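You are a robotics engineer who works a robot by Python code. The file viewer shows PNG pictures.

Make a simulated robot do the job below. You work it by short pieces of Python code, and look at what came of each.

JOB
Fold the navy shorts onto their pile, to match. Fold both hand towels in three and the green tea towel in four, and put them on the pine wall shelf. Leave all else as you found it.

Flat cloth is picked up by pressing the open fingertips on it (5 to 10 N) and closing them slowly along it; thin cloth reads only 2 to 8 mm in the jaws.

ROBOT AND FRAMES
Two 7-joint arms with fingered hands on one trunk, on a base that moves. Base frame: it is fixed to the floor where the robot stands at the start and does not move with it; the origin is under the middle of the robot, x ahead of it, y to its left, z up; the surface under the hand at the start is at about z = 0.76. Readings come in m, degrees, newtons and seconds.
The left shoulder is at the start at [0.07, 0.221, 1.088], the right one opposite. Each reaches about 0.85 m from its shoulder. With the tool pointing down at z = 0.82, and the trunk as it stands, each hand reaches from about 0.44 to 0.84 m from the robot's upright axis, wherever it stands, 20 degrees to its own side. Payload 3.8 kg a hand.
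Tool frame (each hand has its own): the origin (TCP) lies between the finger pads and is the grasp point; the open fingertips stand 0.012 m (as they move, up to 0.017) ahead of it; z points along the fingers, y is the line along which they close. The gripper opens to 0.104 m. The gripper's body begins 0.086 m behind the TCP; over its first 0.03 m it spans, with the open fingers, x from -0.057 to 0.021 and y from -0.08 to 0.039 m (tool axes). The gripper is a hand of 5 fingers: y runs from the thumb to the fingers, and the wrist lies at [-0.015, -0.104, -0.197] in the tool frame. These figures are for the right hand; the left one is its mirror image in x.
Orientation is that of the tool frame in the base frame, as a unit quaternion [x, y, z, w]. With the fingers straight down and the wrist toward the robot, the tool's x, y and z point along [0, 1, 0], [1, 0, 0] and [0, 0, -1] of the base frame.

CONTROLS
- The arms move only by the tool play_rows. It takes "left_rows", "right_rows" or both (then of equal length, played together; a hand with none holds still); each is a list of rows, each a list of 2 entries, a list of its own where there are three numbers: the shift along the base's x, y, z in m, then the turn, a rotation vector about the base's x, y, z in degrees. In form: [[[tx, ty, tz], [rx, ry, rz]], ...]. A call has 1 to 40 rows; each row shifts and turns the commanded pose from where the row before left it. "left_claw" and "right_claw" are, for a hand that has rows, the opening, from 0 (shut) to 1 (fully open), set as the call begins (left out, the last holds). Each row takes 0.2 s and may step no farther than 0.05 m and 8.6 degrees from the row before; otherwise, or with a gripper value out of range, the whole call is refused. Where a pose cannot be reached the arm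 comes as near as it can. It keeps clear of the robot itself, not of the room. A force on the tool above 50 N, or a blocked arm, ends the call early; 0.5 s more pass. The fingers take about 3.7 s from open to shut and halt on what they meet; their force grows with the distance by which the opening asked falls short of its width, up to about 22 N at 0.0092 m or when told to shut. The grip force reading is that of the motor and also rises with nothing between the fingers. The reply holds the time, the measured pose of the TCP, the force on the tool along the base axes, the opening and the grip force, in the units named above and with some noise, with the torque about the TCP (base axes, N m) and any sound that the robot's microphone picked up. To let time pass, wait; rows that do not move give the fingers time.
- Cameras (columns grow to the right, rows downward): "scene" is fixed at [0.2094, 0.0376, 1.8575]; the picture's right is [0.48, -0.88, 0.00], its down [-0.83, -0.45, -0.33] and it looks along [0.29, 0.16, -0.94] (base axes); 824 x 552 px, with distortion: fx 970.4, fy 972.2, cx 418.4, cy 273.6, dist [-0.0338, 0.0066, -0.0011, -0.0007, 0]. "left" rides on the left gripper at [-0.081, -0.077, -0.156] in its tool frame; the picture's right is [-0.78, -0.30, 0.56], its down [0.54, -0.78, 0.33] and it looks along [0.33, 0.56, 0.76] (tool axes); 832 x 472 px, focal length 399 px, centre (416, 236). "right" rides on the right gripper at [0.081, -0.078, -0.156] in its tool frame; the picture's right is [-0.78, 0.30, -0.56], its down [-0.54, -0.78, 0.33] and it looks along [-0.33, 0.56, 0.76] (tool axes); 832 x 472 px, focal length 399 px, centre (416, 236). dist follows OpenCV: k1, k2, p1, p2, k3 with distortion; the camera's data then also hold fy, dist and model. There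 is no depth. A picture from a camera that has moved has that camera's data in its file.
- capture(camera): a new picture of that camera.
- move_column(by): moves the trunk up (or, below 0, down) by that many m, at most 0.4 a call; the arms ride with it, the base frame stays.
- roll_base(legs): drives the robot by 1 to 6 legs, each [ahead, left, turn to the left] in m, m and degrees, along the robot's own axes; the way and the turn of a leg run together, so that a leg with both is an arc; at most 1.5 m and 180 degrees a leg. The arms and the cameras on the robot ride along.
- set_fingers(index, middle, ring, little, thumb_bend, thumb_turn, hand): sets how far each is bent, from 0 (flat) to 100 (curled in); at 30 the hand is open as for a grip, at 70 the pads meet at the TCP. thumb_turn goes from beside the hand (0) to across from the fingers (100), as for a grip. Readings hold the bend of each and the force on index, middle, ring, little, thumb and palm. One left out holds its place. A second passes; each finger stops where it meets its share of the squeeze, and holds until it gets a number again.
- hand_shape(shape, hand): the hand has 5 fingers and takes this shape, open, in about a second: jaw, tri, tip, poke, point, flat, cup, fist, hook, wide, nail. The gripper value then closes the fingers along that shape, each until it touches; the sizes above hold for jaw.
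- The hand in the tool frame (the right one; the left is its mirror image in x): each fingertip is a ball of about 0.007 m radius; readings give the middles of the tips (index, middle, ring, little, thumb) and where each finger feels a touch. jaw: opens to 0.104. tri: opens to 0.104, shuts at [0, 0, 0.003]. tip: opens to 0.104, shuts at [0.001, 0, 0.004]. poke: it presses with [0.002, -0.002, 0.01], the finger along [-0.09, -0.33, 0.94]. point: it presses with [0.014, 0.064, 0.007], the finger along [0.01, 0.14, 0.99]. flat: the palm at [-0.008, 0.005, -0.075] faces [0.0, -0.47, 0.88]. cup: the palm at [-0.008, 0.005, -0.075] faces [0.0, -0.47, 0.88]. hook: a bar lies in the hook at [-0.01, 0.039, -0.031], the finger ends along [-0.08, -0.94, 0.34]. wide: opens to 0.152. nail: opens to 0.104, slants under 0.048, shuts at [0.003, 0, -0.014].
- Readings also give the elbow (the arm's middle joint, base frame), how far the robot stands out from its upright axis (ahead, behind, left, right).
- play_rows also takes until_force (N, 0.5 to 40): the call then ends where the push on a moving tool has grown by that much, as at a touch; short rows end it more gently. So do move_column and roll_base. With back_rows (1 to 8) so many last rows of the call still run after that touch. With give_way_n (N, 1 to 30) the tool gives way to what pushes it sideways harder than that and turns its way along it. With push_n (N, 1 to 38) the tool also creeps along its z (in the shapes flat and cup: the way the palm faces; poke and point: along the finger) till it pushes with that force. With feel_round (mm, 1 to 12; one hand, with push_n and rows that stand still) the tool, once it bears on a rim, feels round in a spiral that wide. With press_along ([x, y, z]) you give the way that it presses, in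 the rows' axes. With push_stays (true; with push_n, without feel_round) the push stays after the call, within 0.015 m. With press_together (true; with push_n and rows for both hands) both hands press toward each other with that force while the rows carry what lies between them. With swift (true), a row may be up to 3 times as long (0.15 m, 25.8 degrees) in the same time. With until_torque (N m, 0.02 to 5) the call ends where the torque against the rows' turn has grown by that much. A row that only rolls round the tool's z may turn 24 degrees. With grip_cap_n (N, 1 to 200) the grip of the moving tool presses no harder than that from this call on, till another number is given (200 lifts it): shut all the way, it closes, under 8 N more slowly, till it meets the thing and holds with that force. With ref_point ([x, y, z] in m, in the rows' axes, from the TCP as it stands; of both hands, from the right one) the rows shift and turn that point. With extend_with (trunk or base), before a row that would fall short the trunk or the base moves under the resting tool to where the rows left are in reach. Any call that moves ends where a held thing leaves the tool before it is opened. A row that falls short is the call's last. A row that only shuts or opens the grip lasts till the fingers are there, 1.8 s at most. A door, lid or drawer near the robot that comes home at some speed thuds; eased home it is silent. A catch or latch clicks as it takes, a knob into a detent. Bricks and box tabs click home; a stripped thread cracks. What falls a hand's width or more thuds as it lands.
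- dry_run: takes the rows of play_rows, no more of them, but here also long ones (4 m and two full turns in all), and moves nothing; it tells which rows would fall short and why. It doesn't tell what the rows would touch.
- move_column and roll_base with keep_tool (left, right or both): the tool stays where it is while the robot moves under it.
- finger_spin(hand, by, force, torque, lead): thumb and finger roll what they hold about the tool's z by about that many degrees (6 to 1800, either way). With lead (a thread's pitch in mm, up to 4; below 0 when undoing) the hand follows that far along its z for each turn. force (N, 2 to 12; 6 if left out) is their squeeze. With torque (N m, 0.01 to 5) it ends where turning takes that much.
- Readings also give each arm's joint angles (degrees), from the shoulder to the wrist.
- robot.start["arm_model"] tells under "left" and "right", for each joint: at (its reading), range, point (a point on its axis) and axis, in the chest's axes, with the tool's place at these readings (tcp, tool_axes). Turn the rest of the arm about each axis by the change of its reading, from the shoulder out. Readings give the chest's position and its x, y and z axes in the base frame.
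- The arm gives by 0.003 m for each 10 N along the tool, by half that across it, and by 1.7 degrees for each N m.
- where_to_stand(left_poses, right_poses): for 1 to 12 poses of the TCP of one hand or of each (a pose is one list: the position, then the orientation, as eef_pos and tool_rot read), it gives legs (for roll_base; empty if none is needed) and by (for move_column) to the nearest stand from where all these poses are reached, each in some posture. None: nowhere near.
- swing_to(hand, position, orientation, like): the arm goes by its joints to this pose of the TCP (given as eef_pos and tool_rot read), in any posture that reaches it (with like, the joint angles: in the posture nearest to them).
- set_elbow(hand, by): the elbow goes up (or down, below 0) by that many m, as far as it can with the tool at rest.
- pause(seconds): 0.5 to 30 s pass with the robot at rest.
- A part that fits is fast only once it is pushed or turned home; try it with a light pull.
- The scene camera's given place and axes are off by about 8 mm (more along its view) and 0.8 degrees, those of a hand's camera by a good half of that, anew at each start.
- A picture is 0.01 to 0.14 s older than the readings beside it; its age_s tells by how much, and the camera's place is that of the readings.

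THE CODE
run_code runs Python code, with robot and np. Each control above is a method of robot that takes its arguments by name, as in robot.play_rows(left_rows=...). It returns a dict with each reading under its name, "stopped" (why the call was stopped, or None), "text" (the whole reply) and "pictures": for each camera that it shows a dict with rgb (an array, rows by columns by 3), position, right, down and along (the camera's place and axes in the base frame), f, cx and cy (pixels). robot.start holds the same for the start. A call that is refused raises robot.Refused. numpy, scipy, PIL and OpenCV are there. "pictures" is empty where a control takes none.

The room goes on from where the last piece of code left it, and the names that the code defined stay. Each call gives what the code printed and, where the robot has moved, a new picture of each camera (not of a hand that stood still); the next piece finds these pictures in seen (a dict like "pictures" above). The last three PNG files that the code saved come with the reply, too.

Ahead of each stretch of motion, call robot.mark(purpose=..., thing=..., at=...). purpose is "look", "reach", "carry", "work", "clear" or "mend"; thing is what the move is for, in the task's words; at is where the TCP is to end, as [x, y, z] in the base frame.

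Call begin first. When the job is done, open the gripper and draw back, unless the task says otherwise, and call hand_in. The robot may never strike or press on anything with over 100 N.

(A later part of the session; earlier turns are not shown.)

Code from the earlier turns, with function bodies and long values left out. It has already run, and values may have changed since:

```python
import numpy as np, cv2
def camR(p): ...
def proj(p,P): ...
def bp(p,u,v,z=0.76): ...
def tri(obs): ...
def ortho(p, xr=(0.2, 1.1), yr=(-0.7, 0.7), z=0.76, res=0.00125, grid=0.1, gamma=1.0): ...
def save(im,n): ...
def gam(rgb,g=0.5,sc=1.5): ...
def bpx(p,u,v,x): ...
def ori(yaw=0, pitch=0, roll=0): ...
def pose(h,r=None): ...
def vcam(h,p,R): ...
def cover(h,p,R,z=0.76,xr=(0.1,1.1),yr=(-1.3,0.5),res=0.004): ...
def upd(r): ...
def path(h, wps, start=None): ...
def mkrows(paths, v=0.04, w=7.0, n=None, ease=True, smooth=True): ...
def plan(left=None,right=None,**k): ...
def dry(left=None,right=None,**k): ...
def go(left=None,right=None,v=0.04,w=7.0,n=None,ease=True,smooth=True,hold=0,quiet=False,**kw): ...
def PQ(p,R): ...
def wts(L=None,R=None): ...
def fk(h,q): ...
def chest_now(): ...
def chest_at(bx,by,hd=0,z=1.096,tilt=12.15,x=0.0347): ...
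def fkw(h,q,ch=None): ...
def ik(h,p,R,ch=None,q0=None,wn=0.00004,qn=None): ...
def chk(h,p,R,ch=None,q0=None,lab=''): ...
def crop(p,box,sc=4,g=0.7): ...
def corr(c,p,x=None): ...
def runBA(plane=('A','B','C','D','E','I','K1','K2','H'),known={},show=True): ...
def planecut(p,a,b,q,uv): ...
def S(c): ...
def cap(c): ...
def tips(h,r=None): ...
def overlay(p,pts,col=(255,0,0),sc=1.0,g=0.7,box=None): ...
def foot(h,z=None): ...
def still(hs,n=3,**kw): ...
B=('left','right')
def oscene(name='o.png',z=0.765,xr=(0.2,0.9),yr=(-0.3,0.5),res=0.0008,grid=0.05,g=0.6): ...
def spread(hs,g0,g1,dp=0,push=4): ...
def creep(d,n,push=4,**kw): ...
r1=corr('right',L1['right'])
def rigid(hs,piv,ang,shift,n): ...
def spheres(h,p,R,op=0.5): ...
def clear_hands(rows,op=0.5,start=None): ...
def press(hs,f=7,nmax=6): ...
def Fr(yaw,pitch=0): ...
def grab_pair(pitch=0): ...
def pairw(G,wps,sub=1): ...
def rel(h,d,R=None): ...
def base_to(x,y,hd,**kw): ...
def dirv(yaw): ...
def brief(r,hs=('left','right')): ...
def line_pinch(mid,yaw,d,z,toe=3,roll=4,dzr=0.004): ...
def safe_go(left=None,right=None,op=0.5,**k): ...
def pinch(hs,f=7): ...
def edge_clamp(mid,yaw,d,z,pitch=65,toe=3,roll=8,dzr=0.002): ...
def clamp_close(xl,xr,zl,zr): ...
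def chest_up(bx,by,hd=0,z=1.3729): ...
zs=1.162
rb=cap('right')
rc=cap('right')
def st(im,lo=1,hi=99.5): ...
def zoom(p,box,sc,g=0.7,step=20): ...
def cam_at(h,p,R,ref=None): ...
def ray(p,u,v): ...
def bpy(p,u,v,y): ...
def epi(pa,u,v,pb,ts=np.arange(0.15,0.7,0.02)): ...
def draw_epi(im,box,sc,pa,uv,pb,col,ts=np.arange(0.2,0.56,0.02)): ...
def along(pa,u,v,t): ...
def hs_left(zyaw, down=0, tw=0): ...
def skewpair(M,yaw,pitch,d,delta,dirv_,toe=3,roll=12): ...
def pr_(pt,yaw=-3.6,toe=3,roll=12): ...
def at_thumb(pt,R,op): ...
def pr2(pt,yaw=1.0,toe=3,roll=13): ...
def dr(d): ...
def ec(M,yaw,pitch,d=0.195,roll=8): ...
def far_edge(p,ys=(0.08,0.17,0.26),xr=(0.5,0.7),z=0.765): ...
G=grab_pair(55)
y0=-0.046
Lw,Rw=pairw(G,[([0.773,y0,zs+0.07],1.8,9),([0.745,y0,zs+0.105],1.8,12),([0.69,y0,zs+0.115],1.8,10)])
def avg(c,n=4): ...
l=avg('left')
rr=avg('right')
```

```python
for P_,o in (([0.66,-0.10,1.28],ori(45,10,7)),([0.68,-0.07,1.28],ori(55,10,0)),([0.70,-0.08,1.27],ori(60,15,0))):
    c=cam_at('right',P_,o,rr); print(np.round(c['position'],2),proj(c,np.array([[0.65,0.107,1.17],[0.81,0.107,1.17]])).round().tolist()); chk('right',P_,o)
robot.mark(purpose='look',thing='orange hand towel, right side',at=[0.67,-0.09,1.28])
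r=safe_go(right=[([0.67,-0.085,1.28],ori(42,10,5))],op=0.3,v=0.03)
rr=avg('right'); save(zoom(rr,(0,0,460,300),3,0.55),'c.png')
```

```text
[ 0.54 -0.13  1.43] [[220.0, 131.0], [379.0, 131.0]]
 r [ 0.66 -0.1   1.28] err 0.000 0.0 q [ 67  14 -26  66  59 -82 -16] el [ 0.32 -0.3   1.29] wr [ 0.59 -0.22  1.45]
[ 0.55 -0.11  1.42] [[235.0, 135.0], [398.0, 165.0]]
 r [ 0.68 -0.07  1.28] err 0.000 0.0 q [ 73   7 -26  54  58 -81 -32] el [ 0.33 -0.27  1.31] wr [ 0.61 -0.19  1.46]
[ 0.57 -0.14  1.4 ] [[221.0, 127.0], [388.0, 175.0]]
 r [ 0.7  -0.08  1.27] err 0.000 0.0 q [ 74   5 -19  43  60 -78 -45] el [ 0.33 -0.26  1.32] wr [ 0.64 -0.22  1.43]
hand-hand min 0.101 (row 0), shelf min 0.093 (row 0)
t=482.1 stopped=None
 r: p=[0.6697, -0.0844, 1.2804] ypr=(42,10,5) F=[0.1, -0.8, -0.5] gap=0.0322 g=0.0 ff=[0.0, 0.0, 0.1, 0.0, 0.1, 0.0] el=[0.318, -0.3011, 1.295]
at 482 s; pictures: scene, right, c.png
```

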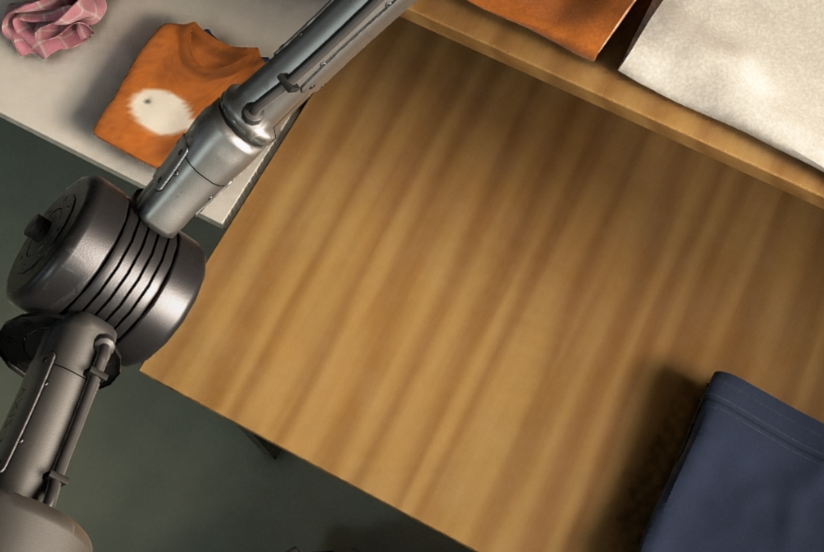

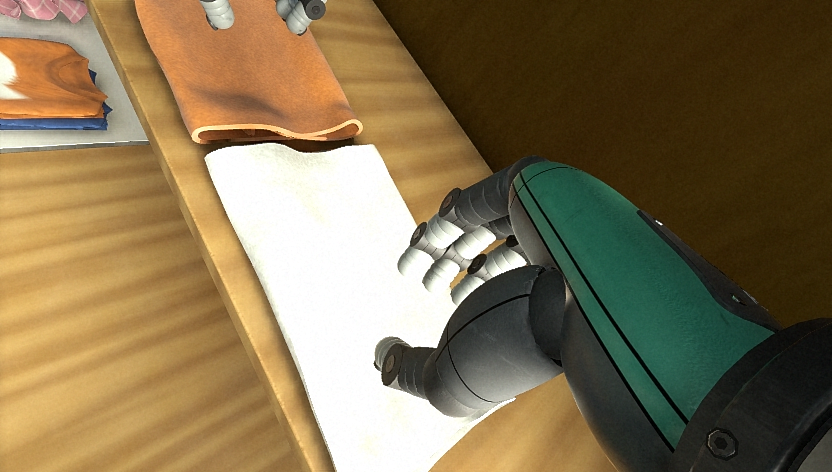

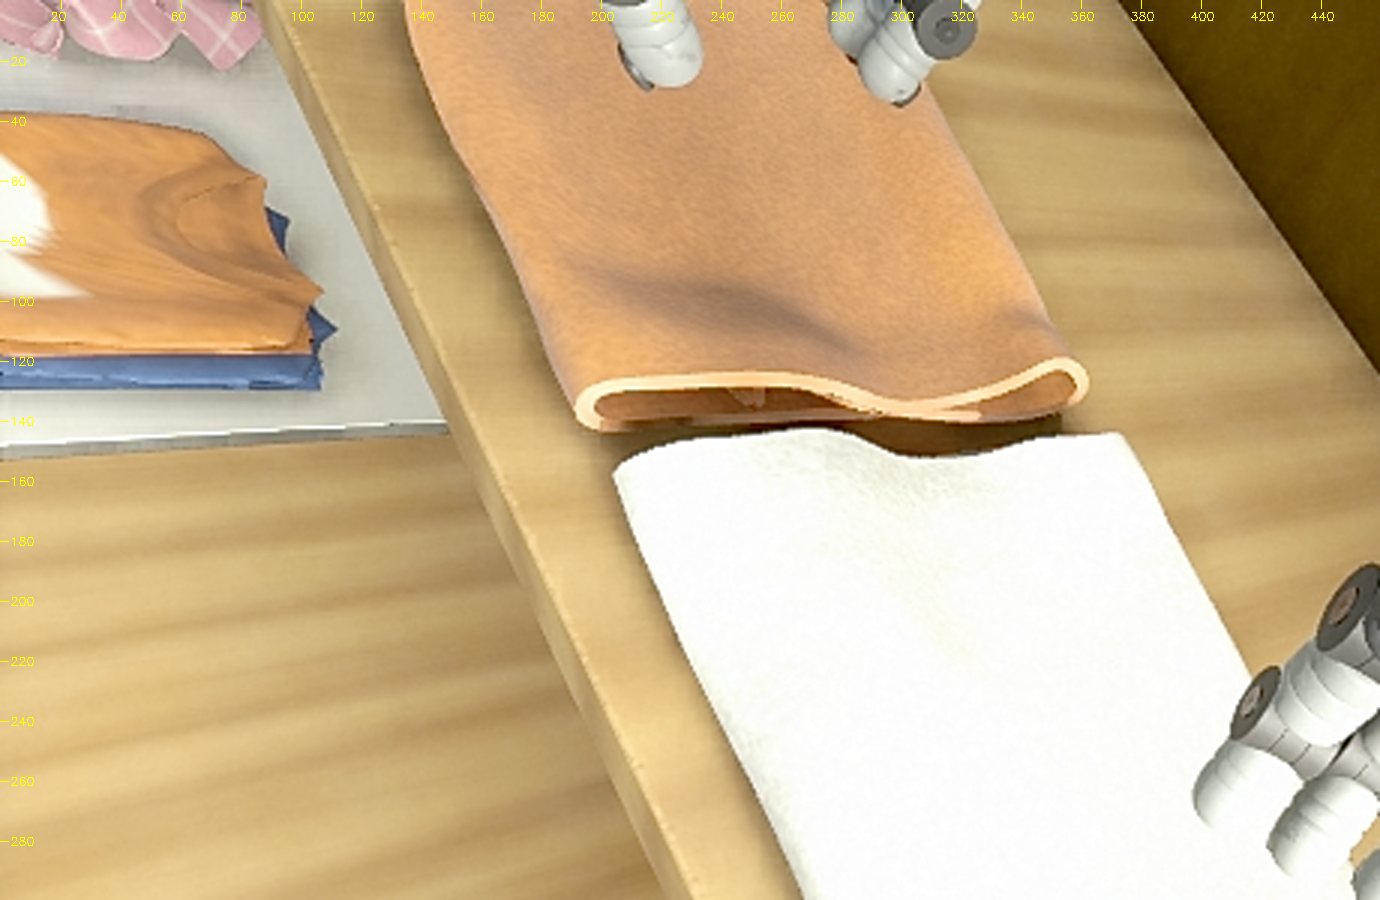

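```python
RP=ori(-3,-4,-4)
robot.mark(purpose='work',thing='orange hand towel: pat the hump flat',at=[0.685,0.128,1.185])
r=safe_go(left=[([0.683,0.126,1.207],RP)],right=[([0.66,-0.17,1.285],ori(5,10,5))],op=0.3,v=0.03,quiet=True)
print(tips('left'))
r=upd(robot.play_rows(left_rows=[[[0,0,-0.004],[0,0,0]]]*9,until_force=4)); brief(r,['left'])
robot.mark(purpose='work',thing='grey hand towel: pat the hump flat',at=[0.695,0.045,1.185])
r=safe_go(left=[([0.683,0.126,1.212],RP),([0.692,0.08,1.22],RP),([0.694,0.047,1.207],RP)],op=0.3,v=0.025,quiet=True)
r=upd(robot.play_rows(left_rows=[[[0,0,-0.004],[0,0,0]]]*9,until_force=4)); brief(r,['left'])
robot.mark(purpose='clear',thing='hand towels on the shelf',at=[0.665,0.08,1.28])
r=safe_go(left=[([0.694,0.047,1.22],RP),([0.665,0.08,1.285],ori(-3,10,-6))],op=0.3,v=0.03)
l=avg('left'); rr=avg('right')
save(np.hstack([ortho(q,xr=(0.58,0.9),yr=(-0.23,0.2),z=1.176,res=0.0007,grid=0.05,gamma=0.8) for q in (l,rr)]),'o.png')
```

```text
hand-hand min 0.115 (row 0), shelf min 0.032 (row 6)
[[0.7058855  0.11901637 1.2024661 ]
 [0.7061824  0.13525903 1.20233213]
 [0.70780855 0.15353451 1.20356588]
 [0.7116246  0.16724272 1.21409503]
 [0.65866172 0.12759149 1.20606361]]
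t=486.2 stopped=stopped in row 9 (left hand): the force on the tool changed by as much as was asked; the commanded pose now lies on the row's line, as far along as the tool got
 l: p=[0.6842, 0.1265, 1.1819] ypr=(-3,-4,-4) F=[0.1, -0.2, 3.2] gap=0.0299 g=0.1 ff=[0.0, 0.1, 0.0, 0.0, 0.0, 0.0] el=[0.3058, 0.273, 1.2721]
hand-hand min 0.072 (row 5), shelf min 0.023 (row 0)
t=490.4 stopped=stopped in row 9 (left hand): the force on the tool changed by as much as was asked; the commanded pose now lies on the row's line, as far along as the tool got
 l: p=[0.6937, 0.0466, 1.1791] ypr=(-3,-4,-4) F=[0.2, -0.1, 2.5] gap=0.0312 g=0.1 ff=[0.1, 0.1, 0.0, 0.1, 0.0, 0.0] el=[0.3211, 0.2179, 1.286]
hand-hand min 0.057 (row 2), shelf min 0.022 (row 0)
t=491.9 stopped=None
 l: p=[0.6646, 0.0798, 1.2844] ypr=(-3,10,-6) F=[-0.1, -0.1, 0.0] gap=0.0315 g=0.1 ff=[0.0, 0.0, 0.0, 0.0, 0.1, 0.0] el=[0.306, 0.2751, 1.2741]
at 492 s; pictures: scene, right, left, o.png
```

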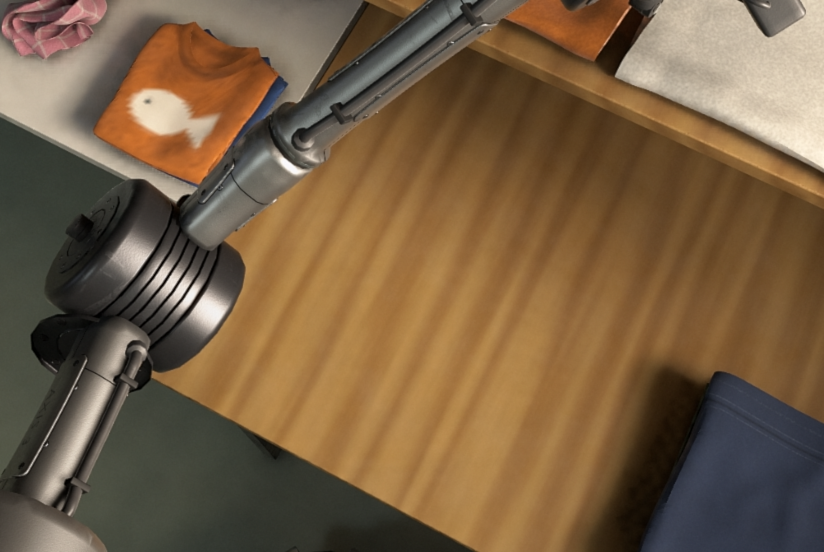

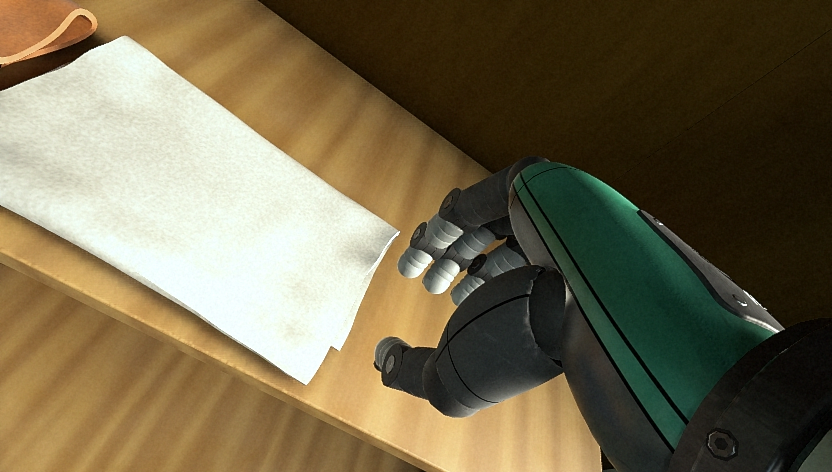

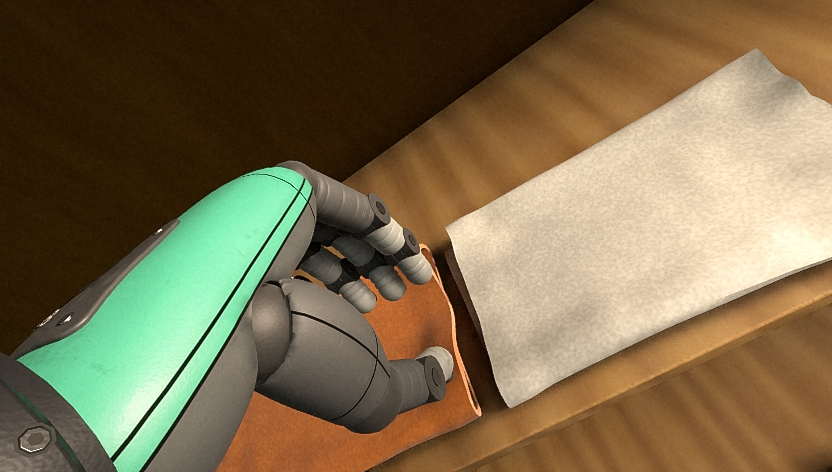

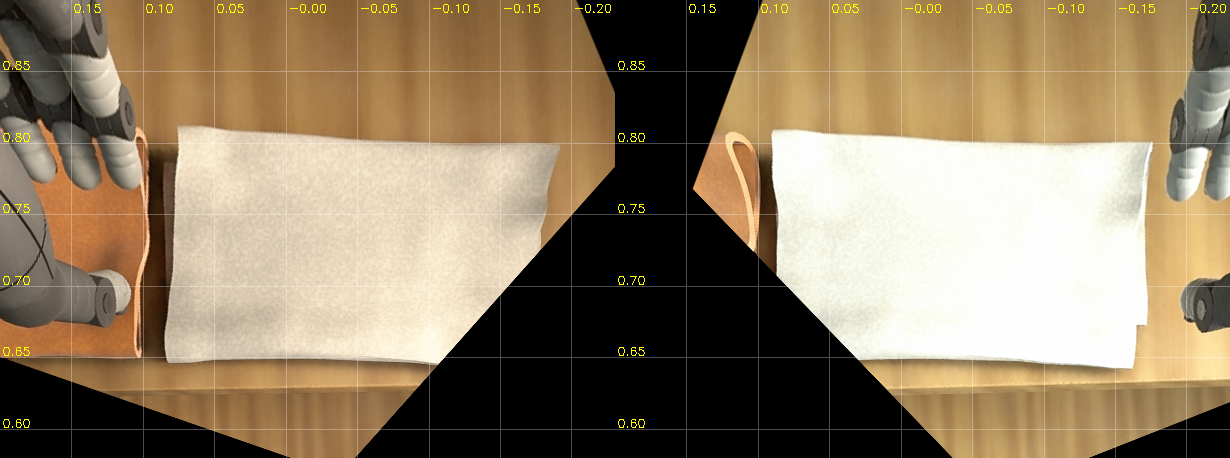

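```python
robot.mark(purpose='reach',thing='green tea towel, a corner',at=[0.56,-0.40,0.97])
r=safe_go(left=[([0.565,0.2,1.27],ori(-10,12,-4))],right=[([0.555,-0.39,1.26],ori(-30,8,0))],op=0.4,v=0.04,right_claw=0.45,left_claw=0.45)
print([tips(h)[:,0].max() for h in B])
r=upd(robot.move_column(by=-0.27)); brief(r)
g1=avg('right'); save(st(gam(g1['rgb'],0.6,1.5)),'c.png')
```

```text
hand-hand min 0.092 (row 0), shelf min 0.103 (row 5)
t=494.0 stopped=None
 l: p=[0.5649, 0.2, 1.2701] ypr=(-10,12,-4) F=[-0.1, -0.2, 0.5] gap=0.0455 g=0.0 ff=[0.1, 0.0, 0.0, 0.1, 0.1, 0.0] el=[0.211, 0.3909, 1.234]
 r: p=[0.5548, -0.3903, 1.26] ypr=(-30,8,-0) F=[-0.1, -0.4, -0.3] gap=0.0468 g=0.0 ff=[0.0, 0.1, 0.0, 0.0, 0.0, 0.0] el=[0.1971, -0.4569, 1.2469]
[np.float64(0.6019498019024172), np.float64(0.5838621566445434)]
t=497.8 stopped=None
 l: p=[0.564, 0.2005, 1.0017] ypr=(-10,12,-5) F=[0.0, -0.3, 0.0] gap=0.0455 g=0.1 ff=[0.1, 0.1, 0.1, 0.0, 0.0, 0.1] el=[0.245, 0.4069, 0.944]
 r: p=[0.5536, -0.3899, 0.9919] ypr=(-30,8,0) F=[-0.2, -0.6, -0.3] gap=0.0468 g=0.2 ff=[0.0, 0.1, 0.1, 0.0, 0.1, 0.0] el=[0.2399, -0.4441, 0.9281]
at 498 s; pictures: scene, right, left, c.png
```

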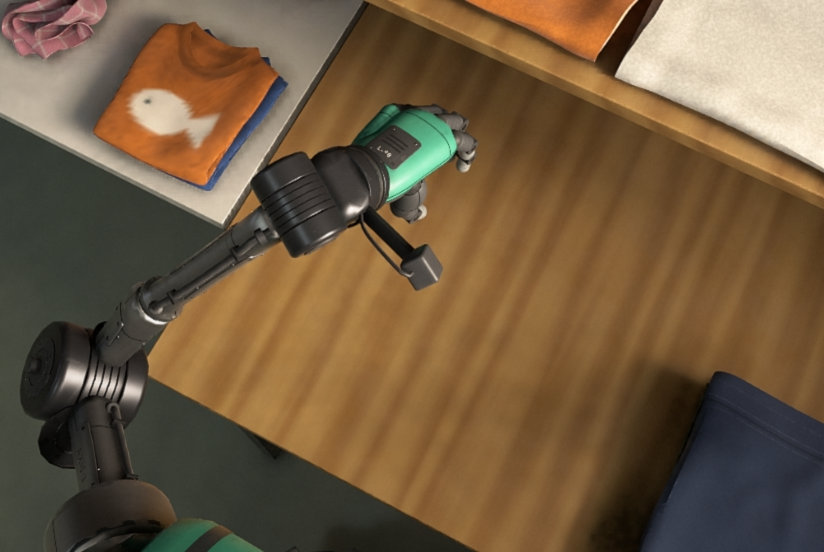

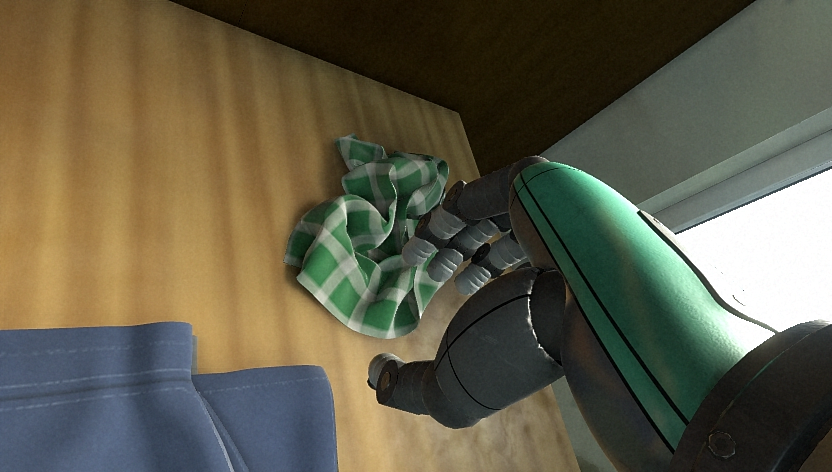

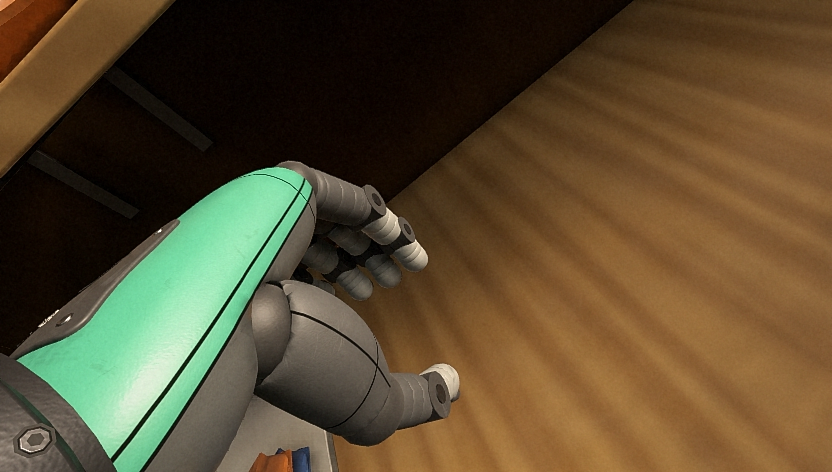

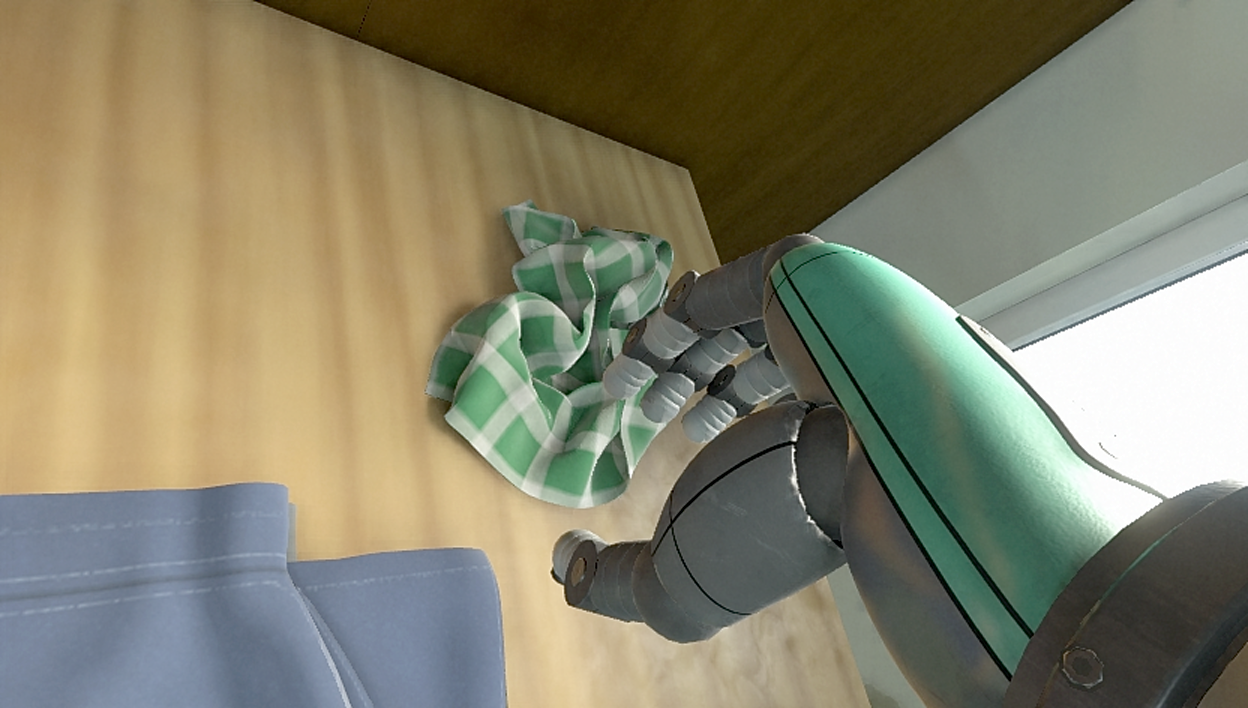

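```python
save(np.hstack([zoom(g1,(270,120,470,350),3.8,0.6),zoom(rc,(190,0,420,180),3.8,0.6).repeat(1,0)[:684].repeat(1,1) if False else cv2.copyMakeBorder(zoom(rc,(190,0,420,180),3.8,0.6),0,190,0,0,cv2.BORDER_CONSTANT)]),'c.png')
save(np.hstack([zoom(rb,(335,0,555,140),4,0.6),zoom(r1,(245,15,405,190),3.2,0.6)]),'d.png')
```

```text
at 498 s; pictures: c.png, d.png
```

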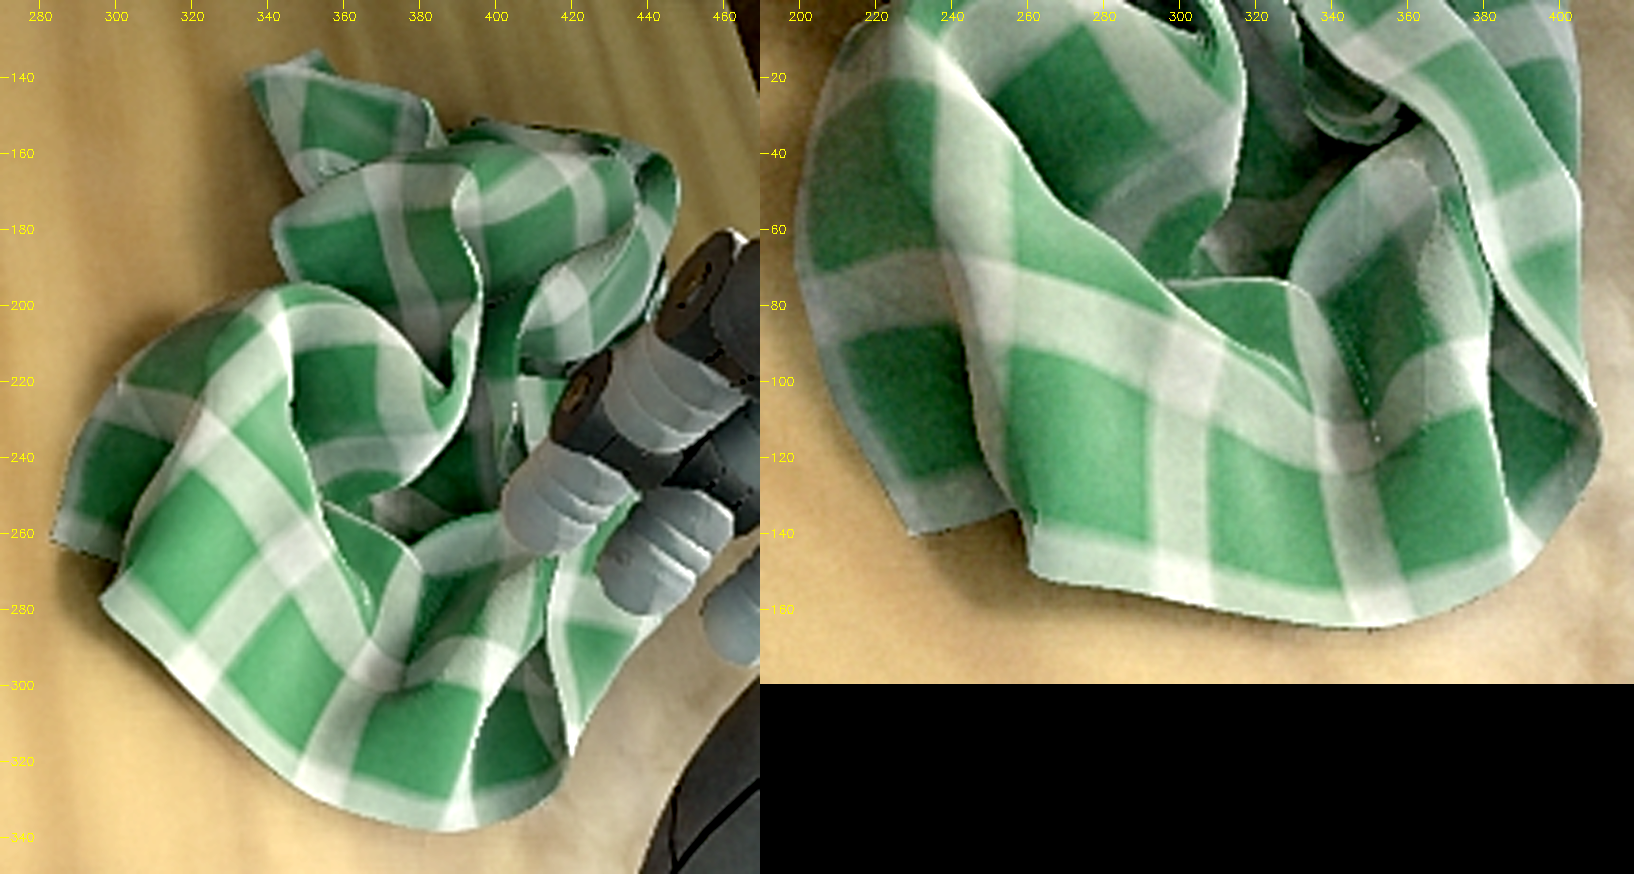

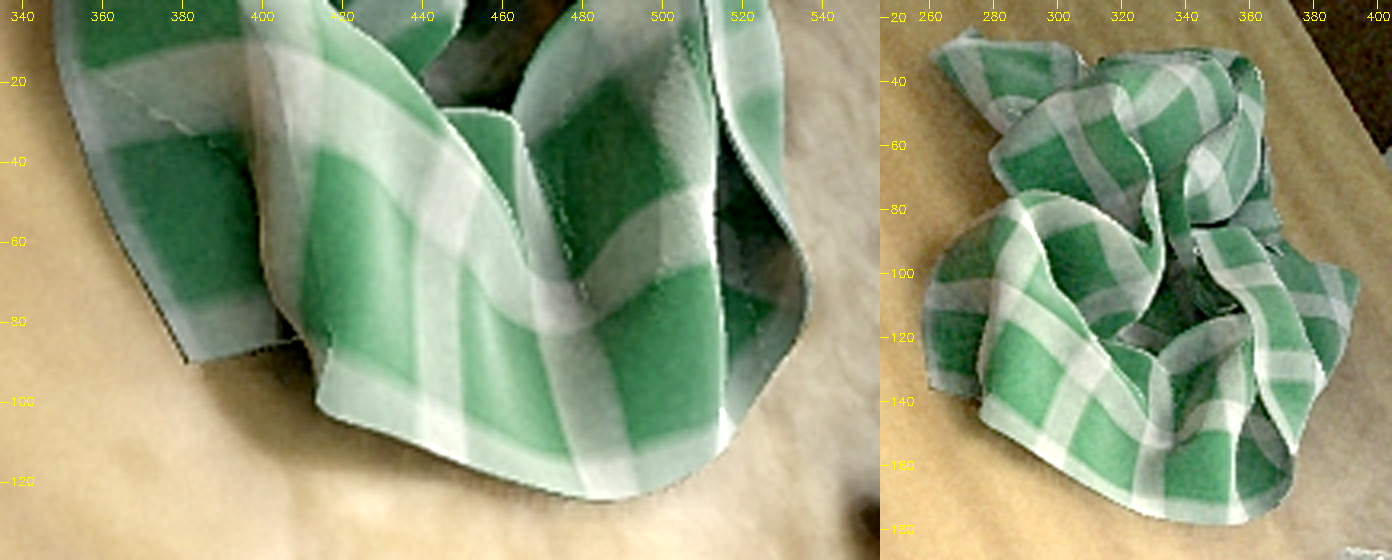

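```python
print('K1',tri([(g1,283,262),(rc,229,141),(rb,381.5,90),(r1,260,136)]))
print('K1 hem2 cross',tri([(g1,297,225),(rc,203,81),(rb,354,26),(r1,259,107)]))
print('K1 hem1 under',tri([(g1,299,267),(rc,254,134),(rb,404,85)]))
print('K2',tri([(g1,297,277),(rc,261,150),(rb,414,101),(r1,276,146)]))
print('hemA',tri([(g1,319,300),(rc,302,159),(rb,446,110),(r1,299,160)]))
print('hemB',tri([(g1,355,333),(rc,353,165),(rb,487,124),(r1,328,175)]))
print('top1',tri([(g1,320,235),(rc,248,78),(rb,405,23)]), 'top2',tri([(g1,345,268),(rc,302,93),(rb,446,48)]))
save(ortho(g1,xr=(0.55,0.9),yr=(-0.7,-0.35),z=0.772,res=0.0004,grid=0.025,gamma=0.6),'o.png')
```

```text
K1 (array([ 0.67765215, -0.41990169,  0.75678932]), [array([-1.1, -3.2]), array([ 3.9, -2.2]), array([1.7, 0.3]), array([-1.8,  2.3])])
K1 hem2 cross (array([ 0.7249069 , -0.44008406,  0.75642249]), [array([-0.4, -3.8]), array([ 3.9, -1.6]), array([1.6, 1.9]), array([-1.7,  2. ])])
K1 hem1 under (array([ 0.67046901, -0.43644817,  0.75892982]), [array([-0.4, -1.8]), array([ 2.4, -0.1]), array([-0.6,  2. ])])
K2 (array([ 0.65683619, -0.43046753,  0.76423895]), [array([-0.9, -1.8]), array([ 4.1, -2.1]), array([ 0.9, -0. ]), array([-2.1,  1.4])])
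hemA (array([ 0.6340431 , -0.45514391,  0.76019714]), [array([ 0.2, -2.3]), array([ 3.9, -3.5]), array([1.2, 2.7]), array([-2.8,  1.4])])
hemB (array([ 0.60173327, -0.49187289,  0.75665949]), [array([-2.5, -5.7]), array([ 4.6, -2.4]), array([1.6, 0.6]), array([-1. ,  3.7])])
top1 (array([ 0.70059824, -0.45430868,  0.78067179]), [array([-0.1, -2.5]), array([2.2, 0.3]), array([-0.3,  3.3])]) top2 (array([ 0.67069919, -0.48737121,  0.77097484]), [array([ 1.6, -4.9]), array([2.3, 3.7]), array([-0.7,  3.7])])
at 498 s; pictures: o.png
```

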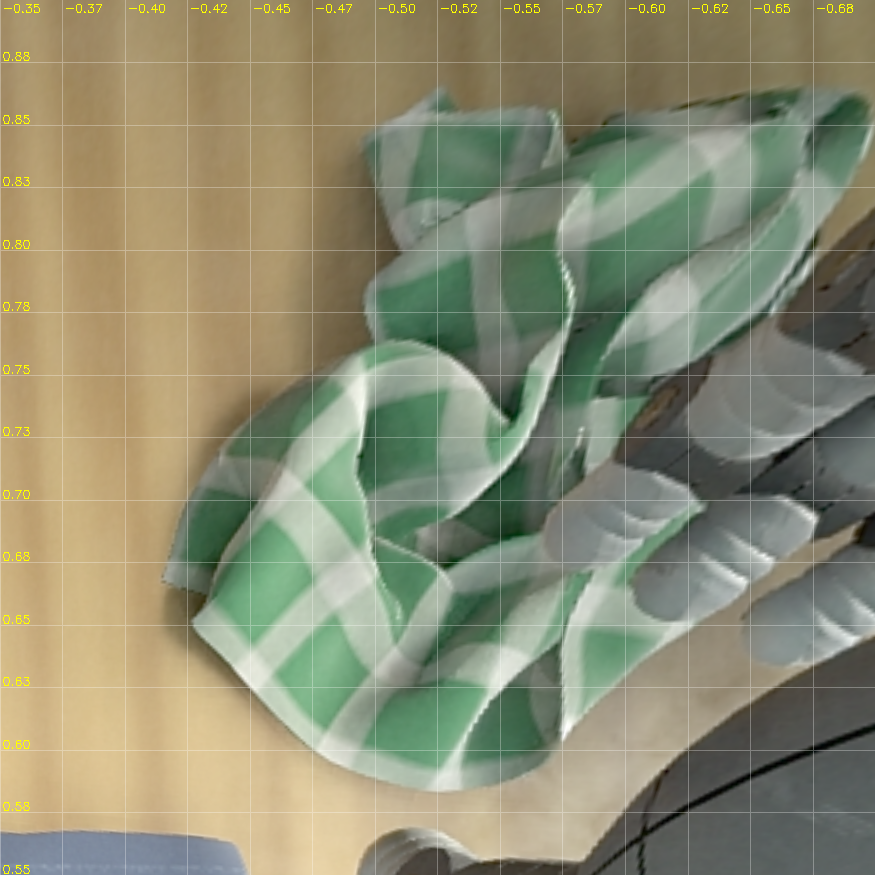

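```python
robot.mark(purpose='reach',thing='green tea towel, corner',at=[0.693,-0.437,0.775])
r=upd(robot.hand_shape(shape='tip',hand='right')); print(r['right_finger_gap'],np.round(r['right_fingertips'],3).tolist())
r=safe_go(right=[([0.62,-0.42,0.87],ori(-26,3,0)),([0.675,-0.432,0.825],ori(-23,0,0)),([0.688,-0.436,0.80],ori(-23,0,0))],op=0.5,v=0.022,right_claw=0.3,hold=2)
print(tips('right'))
g2=avg('right'); save(zoom(g2,(230,120,560,420),3,0.6),'c.png')
```

```text
0.0975 [[-0.0, 0.058, 0.002], [-0.009, -0.003, -0.044], [-0.024, -0.008, -0.052], [-0.038, -0.009, -0.057], [-0.0, -0.059, 0.002]]
hand-hand min 0.371 (row 0), shelf min 0.053 (row 0)
t=501.8 stopped=None
 r: p=[0.688, -0.4356, 0.7991] ypr=(-23,-0,-0) F=[-0.1, -0.8, -0.3] gap=0.0309 g=0.0 ff=[0.0, 0.0, 0.0, 0.0, 0.0, 0.1] el=[0.2679, -0.4029, 0.91]
[[ 0.70808334 -0.44406736  0.79487589]
 [ 0.68037402 -0.44250296  0.84592044]
 [ 0.67177505 -0.45546866  0.85374913]
 [ 0.66687182 -0.46738762  0.8611705 ]
 [ 0.666206   -0.42653467  0.79552628]]
at 502 s; pictures: scene, right, c.png
```

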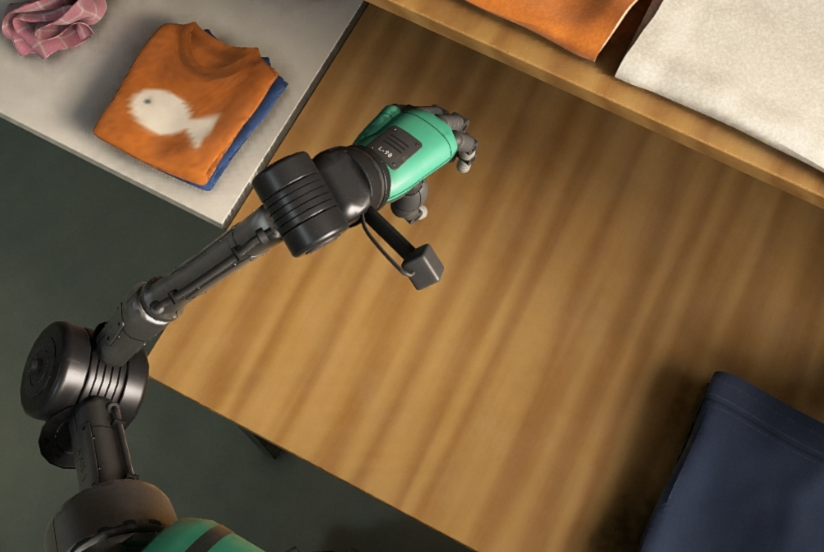

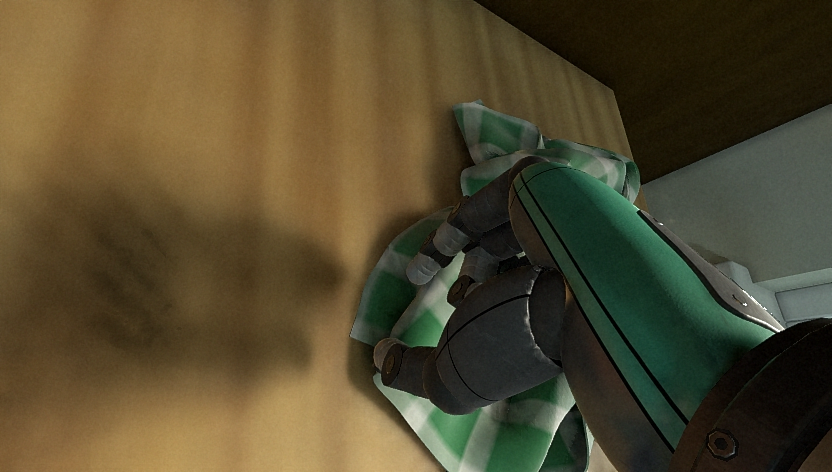

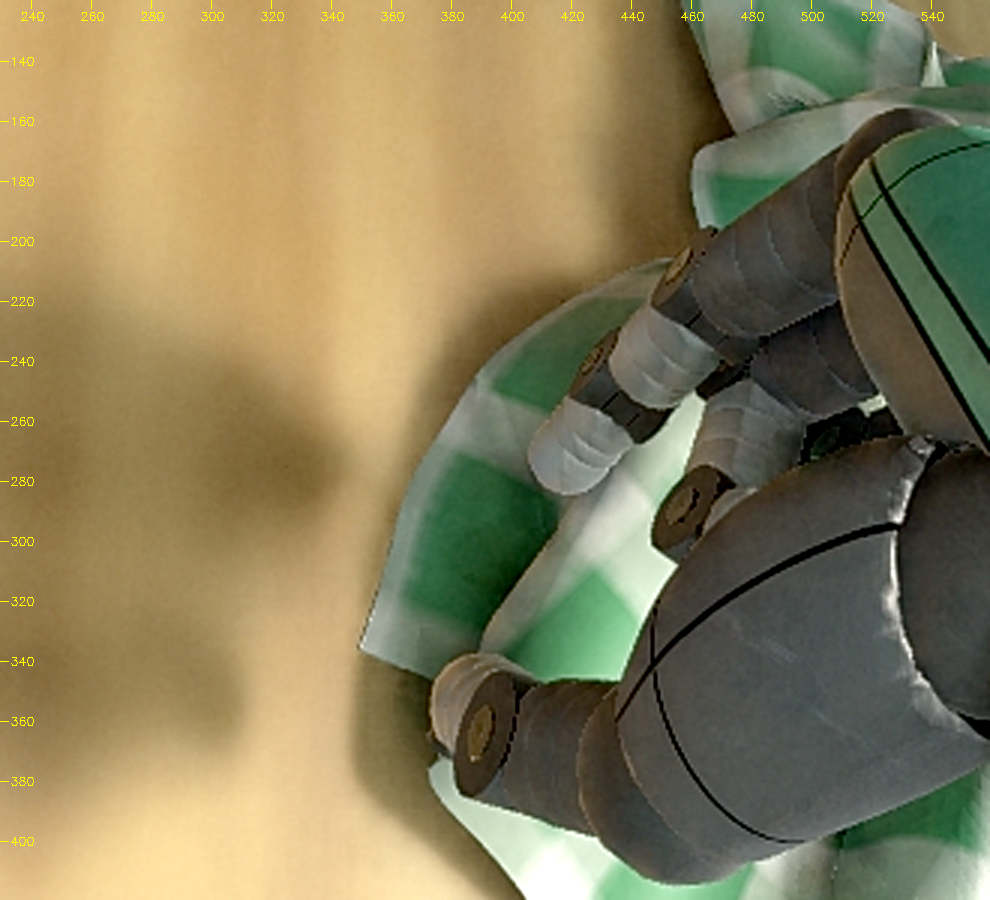

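```python
print(tri([(g2,350,337),(g1,283,262),(rb,381.5,90)]), bp(g2,350,337,0.763),bp(g2,375,262,0.763),bp(g2,390,338,0.763),bp(g2,415,295,0.763))
box=(300,200,480,400); im=zoom(g2,box,5,0.6)
t=tips('right')
for d,col in (([0,0],(255,0,0)),([0.008,0],(0,0,255))):
    for k in (0,4):
        X=np.r_[t[k,:2]+d,0.763]
        for a in np.linspace(0,6.28,24):
            u,v=proj(g2,X+0.007*np.array([np.cos(a),np.sin(a),0])); cv2.circle(im,(int((u-box[0]+.5)*5),int((v-box[1]+.5)*5)),2,col,-1)
save(im,'c.png')
```

```text
(array([ 0.67788927, -0.424017  ,  0.75061761]), [array([-0.2, -1.4]), array([ 0.6, -0.9]), array([0.8, 2.3])]) [ 0.67532564 -0.41841547  0.763     ] [ 0.71770895 -0.43232376  0.763     ] [ 0.67601062 -0.44206772  0.763     ] [ 0.70160251 -0.45919351  0.763     ]
at 502 s; pictures: c.png
```

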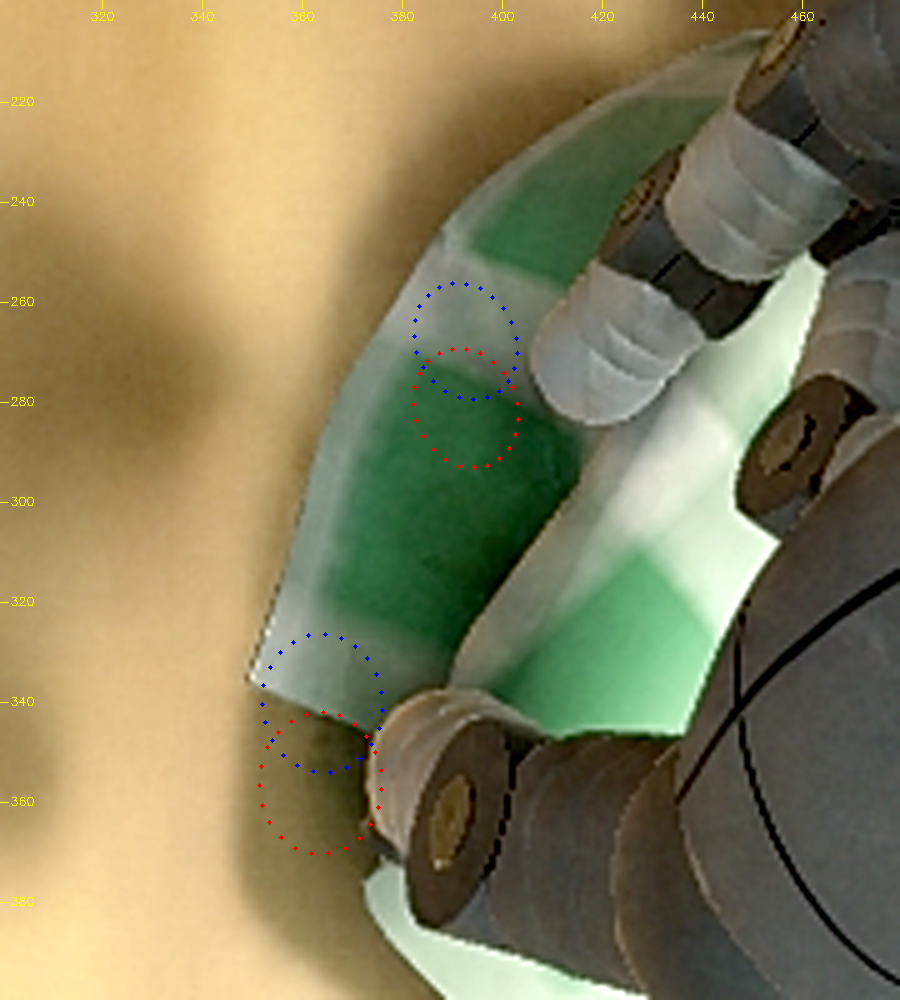

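```python
r=safe_go(right=[([0.6975,-0.435,0.779],None)],op=0.3,v=0.012,quiet=True)
r=pinch(['right'],6)
g3=cap('right'); save(zoom(g3,(280,180,520,420),4,0.6),'c.png')
```

```text
hand-hand min 0.492 (row 0), shelf min 0.056 (row 0)
t=504.0 stopped=None
 r: p=[0.6976, -0.4354, 0.7742] ypr=(-23,0,-0) F=[-0.2, -0.1, 6.5] gap=0.0312 g=0.0 ff=[0.1, 0.0, 0.0, 0.0, 5.5, 0.0] el=[0.273, -0.395, 0.9078]
t=507.5 stopped=None
 r: p=[0.6976, -0.4338, 0.774] ypr=(-23,0,-0) F=[-0.1, 1.5, 5.0] gap=0.0 g=21.8 ff=[0.1, 0.0, 0.0, 0.1, 0.1, 0.0] el=[0.2729, -0.395, 0.9069]
at 508 s; pictures: scene, right, c.png
```

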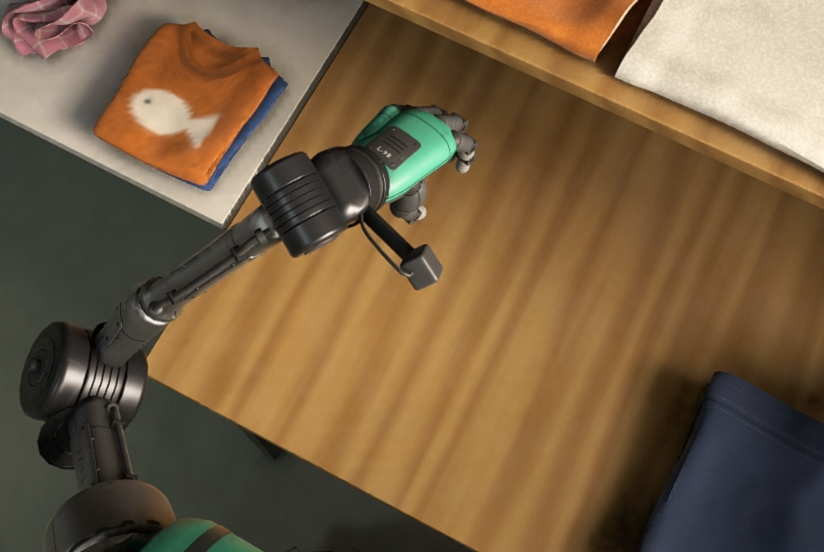

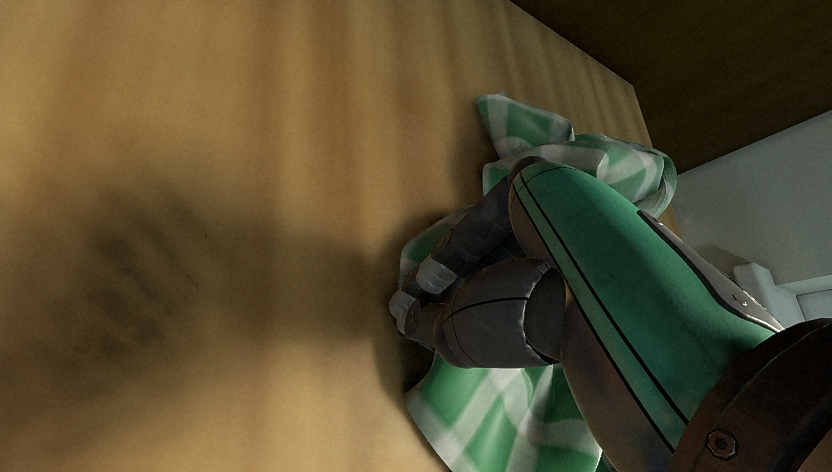

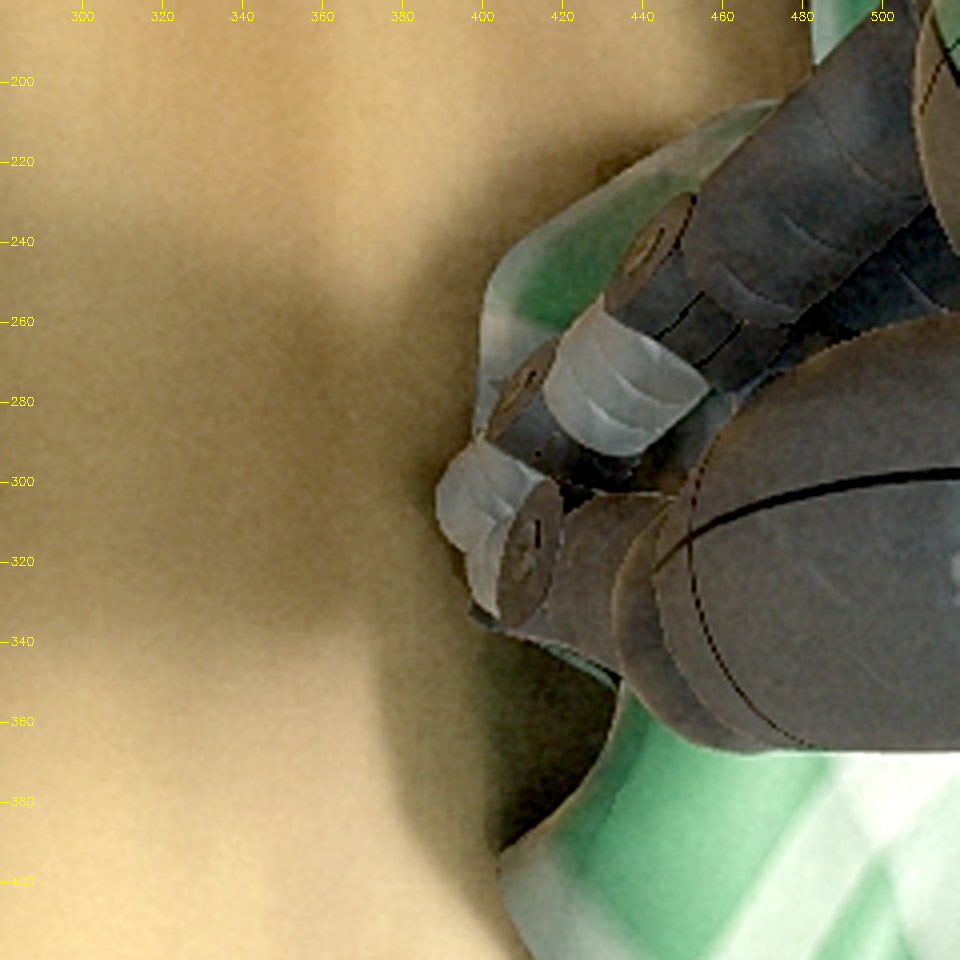

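```python
robot.mark(purpose='carry',thing='green tea towel to the free part of the table',at=[0.52,-0.55,1.36])
r=safe_go(right=[([0.695,-0.436,0.79],None),([0.68,-0.445,0.82],ori(-23,5,0))],op=0,v=0.015)
g3=cap('right'); save(zoom(g3,(260,160,540,440),3.5,0.6),'c.png')
```

```text
hand-hand min 0.488 (row 4), shelf min 0.059 (row 0)
t=509.0 stopped=None
 r: p=[0.6798, -0.4463, 0.816] ypr=(-23,5,-0) F=[0.0, -0.5, -0.4] gap=0.0 g=11.0 ff=[0.0, 0.0, 0.2, 0.1, 0.1, 0.0] el=[0.2489, -0.414, 0.9029]
at 509 s; pictures: scene, right, c.png
```

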